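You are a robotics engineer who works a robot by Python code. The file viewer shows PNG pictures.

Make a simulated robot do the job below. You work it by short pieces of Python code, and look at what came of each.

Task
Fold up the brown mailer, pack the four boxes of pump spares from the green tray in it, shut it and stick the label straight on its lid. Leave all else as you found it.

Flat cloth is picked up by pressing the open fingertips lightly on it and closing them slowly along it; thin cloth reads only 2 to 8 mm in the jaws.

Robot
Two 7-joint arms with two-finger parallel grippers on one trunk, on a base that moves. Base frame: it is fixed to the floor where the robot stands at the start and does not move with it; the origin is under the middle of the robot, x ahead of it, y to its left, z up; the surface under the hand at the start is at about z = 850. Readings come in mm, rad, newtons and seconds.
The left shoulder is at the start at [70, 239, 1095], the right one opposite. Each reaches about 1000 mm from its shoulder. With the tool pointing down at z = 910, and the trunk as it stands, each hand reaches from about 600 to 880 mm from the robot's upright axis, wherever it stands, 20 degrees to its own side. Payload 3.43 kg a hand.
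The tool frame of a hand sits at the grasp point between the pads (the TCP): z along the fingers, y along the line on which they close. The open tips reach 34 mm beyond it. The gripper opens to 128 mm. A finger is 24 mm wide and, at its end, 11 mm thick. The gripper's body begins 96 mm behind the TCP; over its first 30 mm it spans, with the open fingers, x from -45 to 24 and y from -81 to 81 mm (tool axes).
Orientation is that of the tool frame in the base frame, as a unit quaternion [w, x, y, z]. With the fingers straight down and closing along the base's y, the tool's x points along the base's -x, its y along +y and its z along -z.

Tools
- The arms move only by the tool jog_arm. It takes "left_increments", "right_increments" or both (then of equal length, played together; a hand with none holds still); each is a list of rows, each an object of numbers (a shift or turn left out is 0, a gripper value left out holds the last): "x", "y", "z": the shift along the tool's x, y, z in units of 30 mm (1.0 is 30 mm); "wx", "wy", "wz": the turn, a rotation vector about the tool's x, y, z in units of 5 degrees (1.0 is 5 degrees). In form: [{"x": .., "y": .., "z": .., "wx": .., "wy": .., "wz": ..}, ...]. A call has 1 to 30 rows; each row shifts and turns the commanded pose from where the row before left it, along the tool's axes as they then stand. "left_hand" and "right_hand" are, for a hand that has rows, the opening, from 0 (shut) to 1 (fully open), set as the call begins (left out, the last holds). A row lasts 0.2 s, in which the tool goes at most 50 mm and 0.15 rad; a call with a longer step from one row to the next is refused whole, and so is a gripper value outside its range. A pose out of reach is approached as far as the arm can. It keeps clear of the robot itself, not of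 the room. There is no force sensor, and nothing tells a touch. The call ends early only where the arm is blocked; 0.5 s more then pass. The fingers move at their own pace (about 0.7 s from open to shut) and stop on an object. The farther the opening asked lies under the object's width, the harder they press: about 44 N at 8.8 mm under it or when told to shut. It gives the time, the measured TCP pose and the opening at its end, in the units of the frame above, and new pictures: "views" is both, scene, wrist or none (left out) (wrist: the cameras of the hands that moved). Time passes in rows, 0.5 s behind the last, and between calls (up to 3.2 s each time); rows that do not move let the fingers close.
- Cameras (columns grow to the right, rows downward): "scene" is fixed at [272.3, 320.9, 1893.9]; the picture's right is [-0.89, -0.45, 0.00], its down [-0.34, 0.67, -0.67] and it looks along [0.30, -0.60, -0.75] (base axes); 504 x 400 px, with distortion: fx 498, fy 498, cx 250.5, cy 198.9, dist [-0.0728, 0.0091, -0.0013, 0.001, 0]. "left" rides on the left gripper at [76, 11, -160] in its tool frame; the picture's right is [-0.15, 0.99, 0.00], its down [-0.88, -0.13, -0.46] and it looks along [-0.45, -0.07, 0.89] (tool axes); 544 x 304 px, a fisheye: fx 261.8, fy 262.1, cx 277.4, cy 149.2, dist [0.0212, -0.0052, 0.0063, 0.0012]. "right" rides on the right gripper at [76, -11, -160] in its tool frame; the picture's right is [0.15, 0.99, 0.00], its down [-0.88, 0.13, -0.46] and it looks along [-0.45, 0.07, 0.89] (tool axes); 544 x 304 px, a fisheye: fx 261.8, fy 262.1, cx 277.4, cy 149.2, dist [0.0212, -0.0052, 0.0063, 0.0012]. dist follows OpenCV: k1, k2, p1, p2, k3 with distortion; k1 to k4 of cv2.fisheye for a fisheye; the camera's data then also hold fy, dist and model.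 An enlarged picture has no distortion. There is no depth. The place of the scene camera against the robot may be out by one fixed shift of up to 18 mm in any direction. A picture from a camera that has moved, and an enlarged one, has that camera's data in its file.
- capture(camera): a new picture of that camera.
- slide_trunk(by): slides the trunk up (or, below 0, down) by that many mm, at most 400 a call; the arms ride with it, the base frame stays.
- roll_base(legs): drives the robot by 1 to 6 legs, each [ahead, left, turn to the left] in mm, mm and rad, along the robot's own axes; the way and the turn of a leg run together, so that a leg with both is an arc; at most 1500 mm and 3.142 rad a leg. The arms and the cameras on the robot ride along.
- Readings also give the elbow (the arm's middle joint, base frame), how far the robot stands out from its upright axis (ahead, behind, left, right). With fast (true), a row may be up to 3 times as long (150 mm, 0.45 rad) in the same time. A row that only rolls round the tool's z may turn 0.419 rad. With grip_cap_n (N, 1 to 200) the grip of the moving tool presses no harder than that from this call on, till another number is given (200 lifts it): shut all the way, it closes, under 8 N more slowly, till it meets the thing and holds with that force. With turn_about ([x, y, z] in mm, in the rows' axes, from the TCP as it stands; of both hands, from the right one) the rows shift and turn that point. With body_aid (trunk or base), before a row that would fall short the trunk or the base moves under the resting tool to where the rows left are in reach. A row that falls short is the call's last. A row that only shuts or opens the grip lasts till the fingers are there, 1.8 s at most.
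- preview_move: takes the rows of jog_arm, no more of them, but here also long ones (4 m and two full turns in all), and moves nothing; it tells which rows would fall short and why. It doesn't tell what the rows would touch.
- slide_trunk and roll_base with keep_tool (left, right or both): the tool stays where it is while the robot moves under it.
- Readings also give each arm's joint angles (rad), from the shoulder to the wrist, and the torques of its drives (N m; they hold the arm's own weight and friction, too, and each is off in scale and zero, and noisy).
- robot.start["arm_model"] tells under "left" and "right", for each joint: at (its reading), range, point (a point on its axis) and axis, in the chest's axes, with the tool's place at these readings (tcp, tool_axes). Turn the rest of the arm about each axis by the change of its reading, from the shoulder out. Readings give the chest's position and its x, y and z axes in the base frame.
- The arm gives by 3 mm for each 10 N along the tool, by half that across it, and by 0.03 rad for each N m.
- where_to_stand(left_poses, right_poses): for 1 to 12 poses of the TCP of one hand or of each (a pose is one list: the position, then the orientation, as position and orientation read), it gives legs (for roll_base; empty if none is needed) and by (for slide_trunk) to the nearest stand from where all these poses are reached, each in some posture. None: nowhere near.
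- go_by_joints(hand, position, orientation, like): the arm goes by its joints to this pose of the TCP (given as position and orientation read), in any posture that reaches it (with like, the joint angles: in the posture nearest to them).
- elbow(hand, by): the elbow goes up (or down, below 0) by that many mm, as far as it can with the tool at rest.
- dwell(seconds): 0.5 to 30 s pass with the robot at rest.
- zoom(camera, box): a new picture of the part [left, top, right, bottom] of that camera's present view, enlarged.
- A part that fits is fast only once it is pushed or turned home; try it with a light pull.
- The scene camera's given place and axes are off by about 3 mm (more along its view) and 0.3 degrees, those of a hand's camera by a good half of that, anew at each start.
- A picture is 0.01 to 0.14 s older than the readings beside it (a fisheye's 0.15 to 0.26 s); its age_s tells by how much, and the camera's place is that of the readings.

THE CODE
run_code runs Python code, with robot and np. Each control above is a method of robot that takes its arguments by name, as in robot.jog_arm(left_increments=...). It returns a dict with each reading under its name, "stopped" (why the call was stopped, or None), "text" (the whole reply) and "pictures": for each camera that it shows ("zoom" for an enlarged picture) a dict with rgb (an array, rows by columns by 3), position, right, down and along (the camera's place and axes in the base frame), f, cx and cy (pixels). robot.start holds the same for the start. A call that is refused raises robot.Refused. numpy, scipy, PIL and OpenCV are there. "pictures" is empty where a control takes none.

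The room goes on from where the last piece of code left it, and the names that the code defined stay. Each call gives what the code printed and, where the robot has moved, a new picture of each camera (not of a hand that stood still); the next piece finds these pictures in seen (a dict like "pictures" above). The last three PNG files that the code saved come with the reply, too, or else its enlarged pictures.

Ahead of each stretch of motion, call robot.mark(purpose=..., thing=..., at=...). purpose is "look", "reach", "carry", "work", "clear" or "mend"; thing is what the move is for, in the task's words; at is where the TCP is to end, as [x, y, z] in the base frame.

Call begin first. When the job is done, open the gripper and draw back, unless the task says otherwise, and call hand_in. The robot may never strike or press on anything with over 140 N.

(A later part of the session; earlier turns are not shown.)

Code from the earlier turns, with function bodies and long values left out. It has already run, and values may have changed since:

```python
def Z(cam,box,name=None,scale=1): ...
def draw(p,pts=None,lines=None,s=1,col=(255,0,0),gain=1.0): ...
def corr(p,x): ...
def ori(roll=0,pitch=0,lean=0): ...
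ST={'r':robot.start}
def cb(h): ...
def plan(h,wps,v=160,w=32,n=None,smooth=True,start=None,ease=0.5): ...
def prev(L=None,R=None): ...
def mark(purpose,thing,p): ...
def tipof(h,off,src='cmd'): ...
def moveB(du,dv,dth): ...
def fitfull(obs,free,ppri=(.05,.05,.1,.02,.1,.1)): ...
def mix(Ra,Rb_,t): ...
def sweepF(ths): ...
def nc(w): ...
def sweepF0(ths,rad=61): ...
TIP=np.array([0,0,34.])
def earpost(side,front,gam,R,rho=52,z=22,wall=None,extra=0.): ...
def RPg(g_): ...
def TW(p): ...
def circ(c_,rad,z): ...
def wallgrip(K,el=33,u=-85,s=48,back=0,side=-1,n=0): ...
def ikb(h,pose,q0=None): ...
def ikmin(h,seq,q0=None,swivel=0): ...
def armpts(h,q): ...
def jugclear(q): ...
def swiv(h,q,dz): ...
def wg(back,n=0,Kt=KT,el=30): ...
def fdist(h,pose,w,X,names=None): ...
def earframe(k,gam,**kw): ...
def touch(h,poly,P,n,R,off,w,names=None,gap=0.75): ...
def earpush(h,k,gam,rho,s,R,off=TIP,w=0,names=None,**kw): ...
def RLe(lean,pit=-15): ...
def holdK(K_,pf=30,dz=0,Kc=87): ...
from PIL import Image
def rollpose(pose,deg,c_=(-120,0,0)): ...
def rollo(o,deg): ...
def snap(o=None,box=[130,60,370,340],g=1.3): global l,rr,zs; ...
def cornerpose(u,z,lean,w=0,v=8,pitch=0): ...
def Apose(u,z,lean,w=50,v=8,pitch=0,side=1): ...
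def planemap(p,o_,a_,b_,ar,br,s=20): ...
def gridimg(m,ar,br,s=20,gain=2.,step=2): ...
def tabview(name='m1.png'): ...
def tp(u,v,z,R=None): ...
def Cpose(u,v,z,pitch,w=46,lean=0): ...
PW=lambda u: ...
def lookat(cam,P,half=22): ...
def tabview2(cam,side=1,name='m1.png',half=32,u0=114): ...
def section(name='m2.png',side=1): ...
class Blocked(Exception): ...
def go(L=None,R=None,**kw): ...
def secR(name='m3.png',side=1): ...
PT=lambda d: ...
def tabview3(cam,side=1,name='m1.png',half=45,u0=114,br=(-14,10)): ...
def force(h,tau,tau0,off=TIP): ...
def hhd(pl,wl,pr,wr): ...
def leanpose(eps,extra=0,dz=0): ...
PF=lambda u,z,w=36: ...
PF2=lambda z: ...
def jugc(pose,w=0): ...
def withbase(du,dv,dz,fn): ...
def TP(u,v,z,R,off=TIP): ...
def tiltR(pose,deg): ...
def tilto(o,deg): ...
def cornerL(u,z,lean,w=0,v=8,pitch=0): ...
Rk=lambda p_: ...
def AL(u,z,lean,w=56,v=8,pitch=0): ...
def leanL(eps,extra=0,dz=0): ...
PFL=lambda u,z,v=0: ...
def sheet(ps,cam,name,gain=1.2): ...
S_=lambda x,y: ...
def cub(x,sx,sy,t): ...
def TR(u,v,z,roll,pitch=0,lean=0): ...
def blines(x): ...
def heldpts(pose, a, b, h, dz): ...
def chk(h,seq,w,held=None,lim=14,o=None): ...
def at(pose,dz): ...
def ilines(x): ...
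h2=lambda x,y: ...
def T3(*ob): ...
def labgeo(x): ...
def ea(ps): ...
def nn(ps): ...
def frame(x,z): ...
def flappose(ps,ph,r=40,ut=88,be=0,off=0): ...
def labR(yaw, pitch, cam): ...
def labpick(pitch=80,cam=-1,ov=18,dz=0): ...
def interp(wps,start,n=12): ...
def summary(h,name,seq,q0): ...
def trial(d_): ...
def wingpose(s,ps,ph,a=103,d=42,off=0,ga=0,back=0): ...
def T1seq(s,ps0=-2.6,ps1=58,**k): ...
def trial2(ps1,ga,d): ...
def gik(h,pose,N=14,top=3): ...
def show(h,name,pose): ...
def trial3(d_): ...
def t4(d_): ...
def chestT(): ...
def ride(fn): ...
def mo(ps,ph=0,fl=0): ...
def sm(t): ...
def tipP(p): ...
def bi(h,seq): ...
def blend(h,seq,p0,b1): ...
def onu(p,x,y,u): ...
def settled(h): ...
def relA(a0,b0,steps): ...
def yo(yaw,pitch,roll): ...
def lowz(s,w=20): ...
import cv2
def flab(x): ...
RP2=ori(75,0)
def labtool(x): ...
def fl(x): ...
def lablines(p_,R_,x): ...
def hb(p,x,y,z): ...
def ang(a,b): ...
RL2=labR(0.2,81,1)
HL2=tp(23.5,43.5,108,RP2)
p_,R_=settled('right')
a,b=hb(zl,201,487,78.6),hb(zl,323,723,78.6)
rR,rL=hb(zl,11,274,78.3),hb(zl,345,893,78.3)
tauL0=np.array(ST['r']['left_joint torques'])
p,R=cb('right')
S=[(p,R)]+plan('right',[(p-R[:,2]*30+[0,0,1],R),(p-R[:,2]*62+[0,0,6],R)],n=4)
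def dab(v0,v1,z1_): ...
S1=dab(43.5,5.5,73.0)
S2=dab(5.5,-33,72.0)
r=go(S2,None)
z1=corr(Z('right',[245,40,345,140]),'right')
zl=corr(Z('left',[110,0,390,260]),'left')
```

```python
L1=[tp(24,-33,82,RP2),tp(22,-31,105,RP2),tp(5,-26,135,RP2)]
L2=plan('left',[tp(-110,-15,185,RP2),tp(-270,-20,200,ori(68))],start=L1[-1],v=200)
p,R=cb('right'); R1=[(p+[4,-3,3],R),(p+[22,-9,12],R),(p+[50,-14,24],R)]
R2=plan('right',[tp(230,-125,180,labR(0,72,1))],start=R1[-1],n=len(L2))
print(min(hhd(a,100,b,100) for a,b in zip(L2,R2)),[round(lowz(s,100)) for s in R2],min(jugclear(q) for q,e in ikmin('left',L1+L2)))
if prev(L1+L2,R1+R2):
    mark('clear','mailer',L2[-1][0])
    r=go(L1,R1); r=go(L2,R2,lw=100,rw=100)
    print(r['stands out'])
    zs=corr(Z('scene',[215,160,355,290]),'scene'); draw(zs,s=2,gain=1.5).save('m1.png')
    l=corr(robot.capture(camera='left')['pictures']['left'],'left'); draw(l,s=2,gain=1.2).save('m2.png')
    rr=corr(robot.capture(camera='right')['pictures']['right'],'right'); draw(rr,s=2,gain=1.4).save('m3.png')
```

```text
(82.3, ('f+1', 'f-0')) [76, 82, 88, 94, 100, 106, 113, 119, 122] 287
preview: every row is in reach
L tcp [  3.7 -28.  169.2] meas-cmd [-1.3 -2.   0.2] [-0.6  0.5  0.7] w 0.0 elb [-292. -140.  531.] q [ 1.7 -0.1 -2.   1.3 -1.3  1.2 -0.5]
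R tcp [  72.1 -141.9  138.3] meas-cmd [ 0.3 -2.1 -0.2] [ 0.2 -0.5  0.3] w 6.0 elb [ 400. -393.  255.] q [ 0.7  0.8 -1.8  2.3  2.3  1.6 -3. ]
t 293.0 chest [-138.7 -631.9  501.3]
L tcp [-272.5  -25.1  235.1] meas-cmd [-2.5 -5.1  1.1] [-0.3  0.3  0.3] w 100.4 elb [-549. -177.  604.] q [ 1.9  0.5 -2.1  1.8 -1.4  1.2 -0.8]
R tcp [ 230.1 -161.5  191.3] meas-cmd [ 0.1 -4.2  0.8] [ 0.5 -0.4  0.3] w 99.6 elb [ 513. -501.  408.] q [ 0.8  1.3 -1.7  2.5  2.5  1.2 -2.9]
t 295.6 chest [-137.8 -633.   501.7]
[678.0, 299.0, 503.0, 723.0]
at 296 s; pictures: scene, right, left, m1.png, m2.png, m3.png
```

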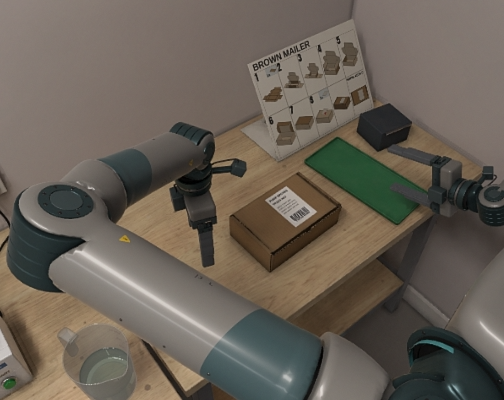

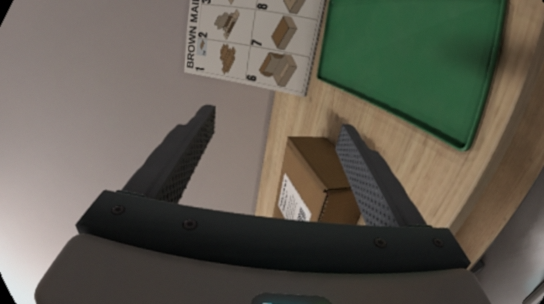

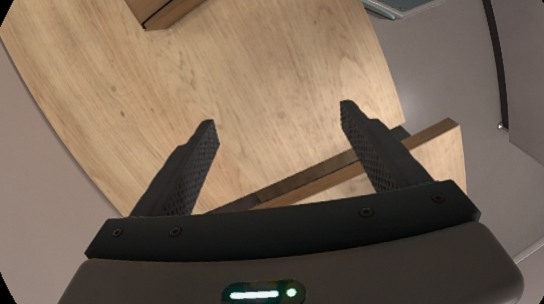

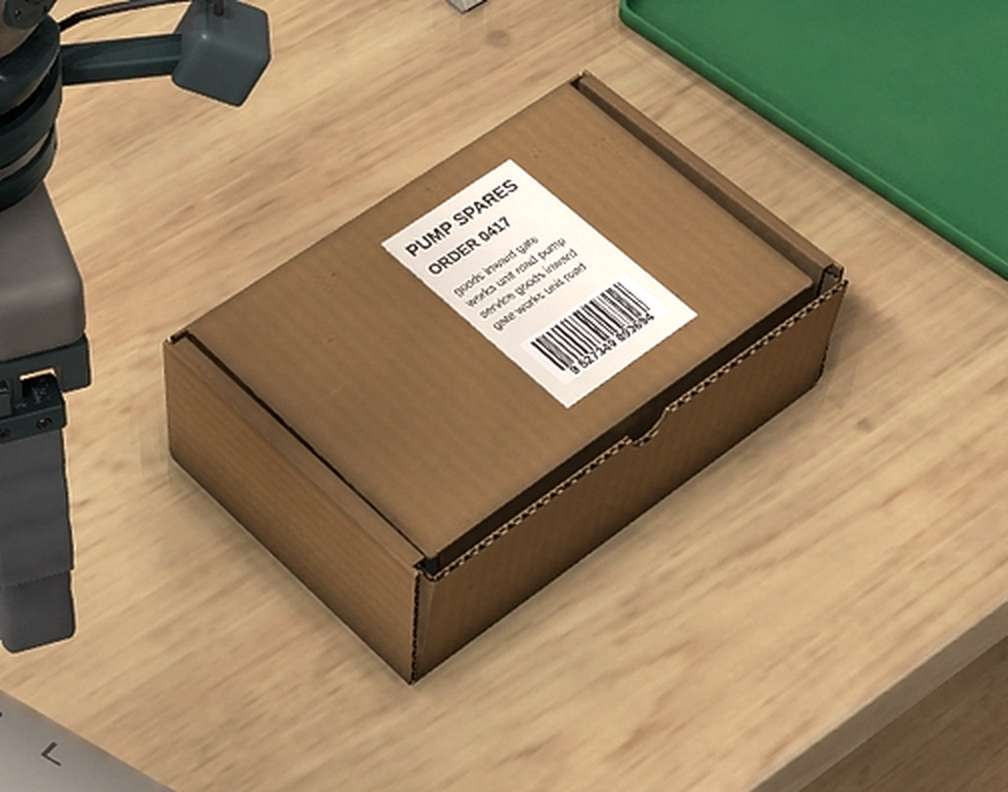

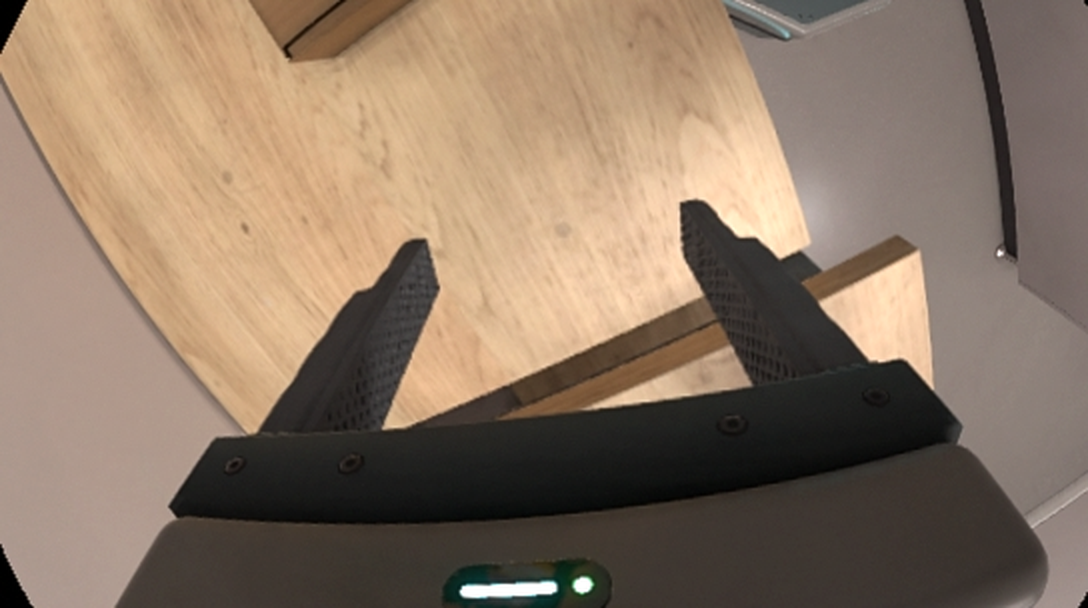

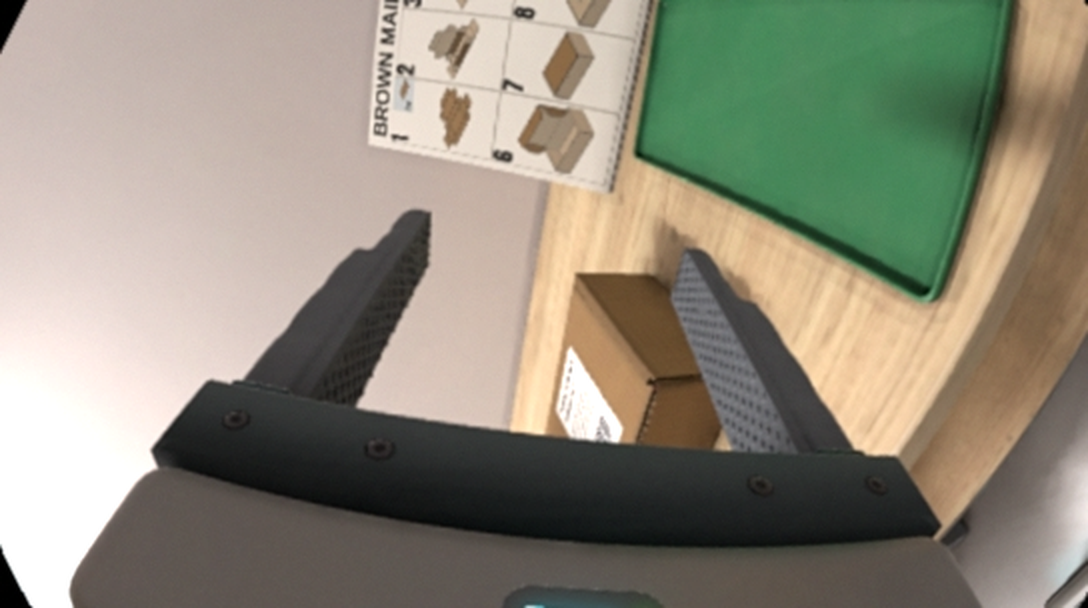

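```python
r=robot.dwell(seconds=4)
zs2=corr(Z('scene',[215,160,355,290]),'scene')
lab=[hb(zs,x,y,z) for x,y,z in((381,244,78.9),(512,159,78.9),(697,315,76.9),(567,408,76.9))]
lid=[hb(zs,x,y,z) for x,y,z in((190,333,78.8),(570,82,78.8),(811,285,76),(430,559,76))]
print(np.round(lab,1),np.round(lid,1))
print('label axis',(ang(lab[0],lab[3])+ang(lab[1],lab[2]))/2,(ang(lab[1],lab[0])+ang(lab[2],lab[3]))/2,'lid axis',(ang(lid[0],lid[3])+ang(lid[1],lid[2]))/2,(ang(lid[1],lid[0])+ang(lid[2],lid[3]))/2,'offset',np.mean(lab,0)-np.mean(lid,0))
ar,br=(-135,135),(-100,95)
Image.fromarray(np.clip(planemap(zs2,[0,0,77.8],[1,0,0],[0,1,0],ar,br,s=3.7)*1.5,0,255).astype(np.uint8)).save('m1.png')
a=robot.start['pictures']['scene']['rgb']; b=robot.capture(camera='scene')['pictures']['scene']['rgb']
Image.fromarray(np.concatenate([a,b],1)).resize((1512,600),Image.LANCZOS).save('m2.png')
draw(zs2,s=2,gain=1.5).save('m3.png')
print('change over the wait',np.abs(cv2.GaussianBlur(zs2['rgb'].astype(float),(5,5),0)-cv2.GaussianBlur(zs['rgb'].astype(float),(5,5),0))[40:340,90:425].max())
```

```text
[[-17.1  58.1  78.9]
 [ 59.4  58.3  78.9]
 [ 58.1 -55.8  76.9]
 [-17.7 -56.4  76.9]] [[-110.    72.4   78.8]
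 [ 111.7   76.1   78.8]
 [ 107.2  -74.8   76. ]
 [-110.2  -75.7   76. ]]
label axis 89.50496398044436 0.31994992514200393 lid axis 89.11643883525694 0.5953601937760882 offset [21.   1.5  0.5]
change over the wait 11.3125
at 300 s; pictures: scene, m1.png, m2.png, m3.png
```

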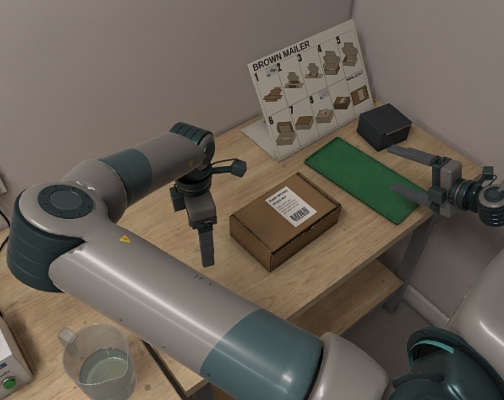

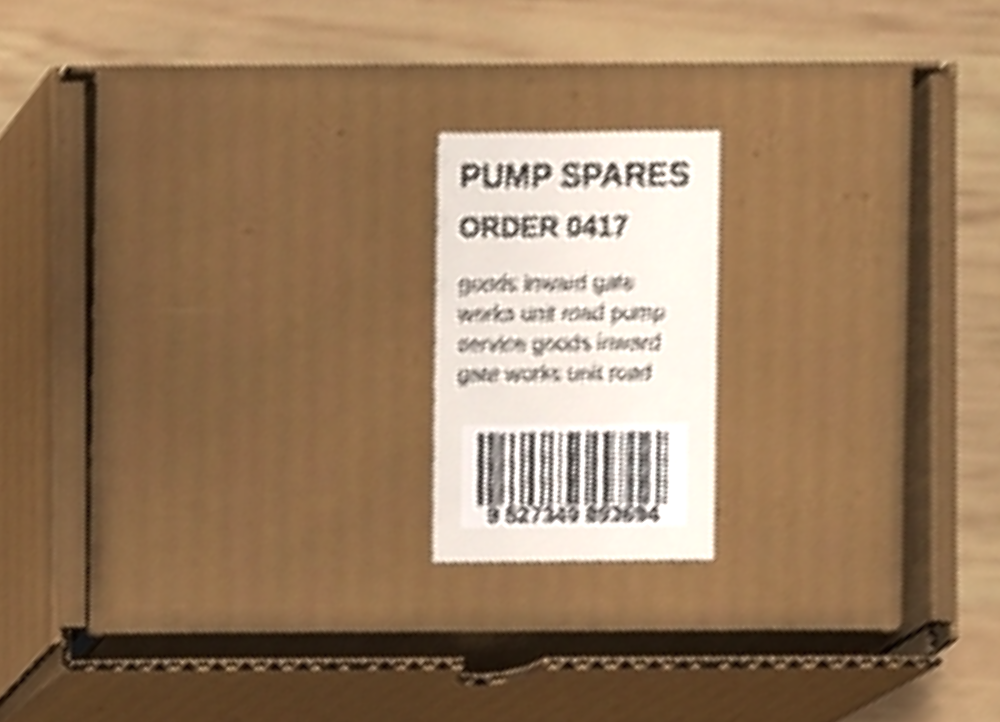

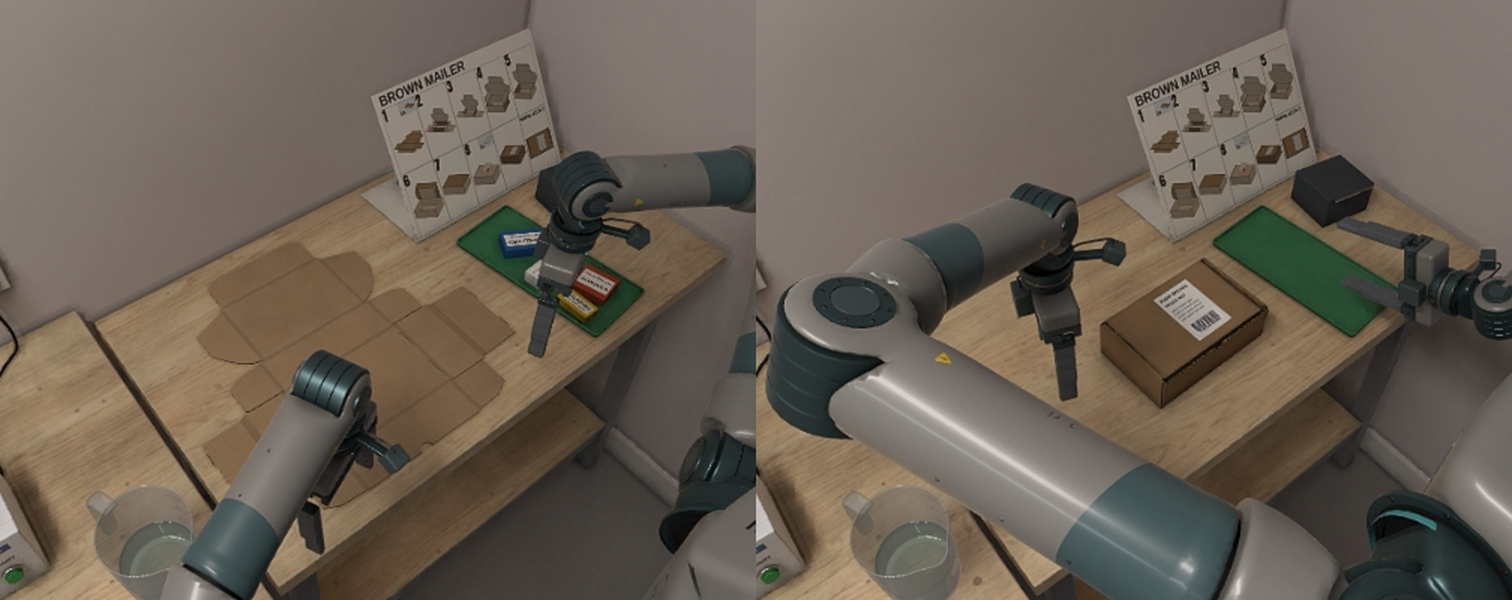

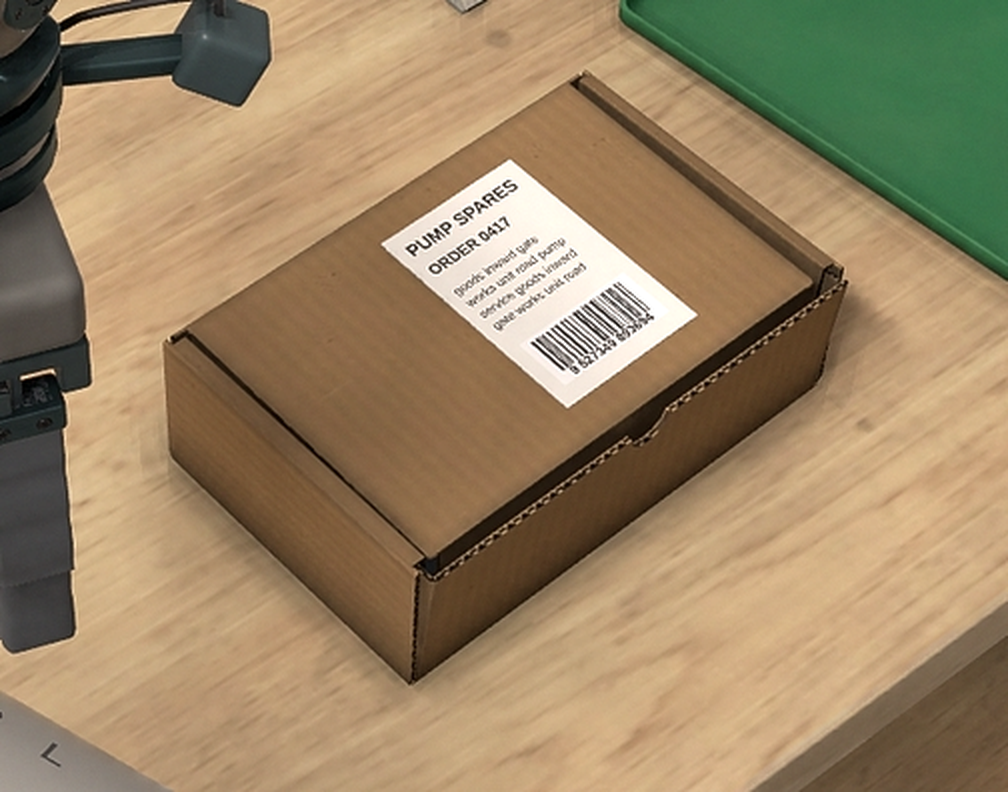

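Request:
hand_in()

```text
Handed in.
```

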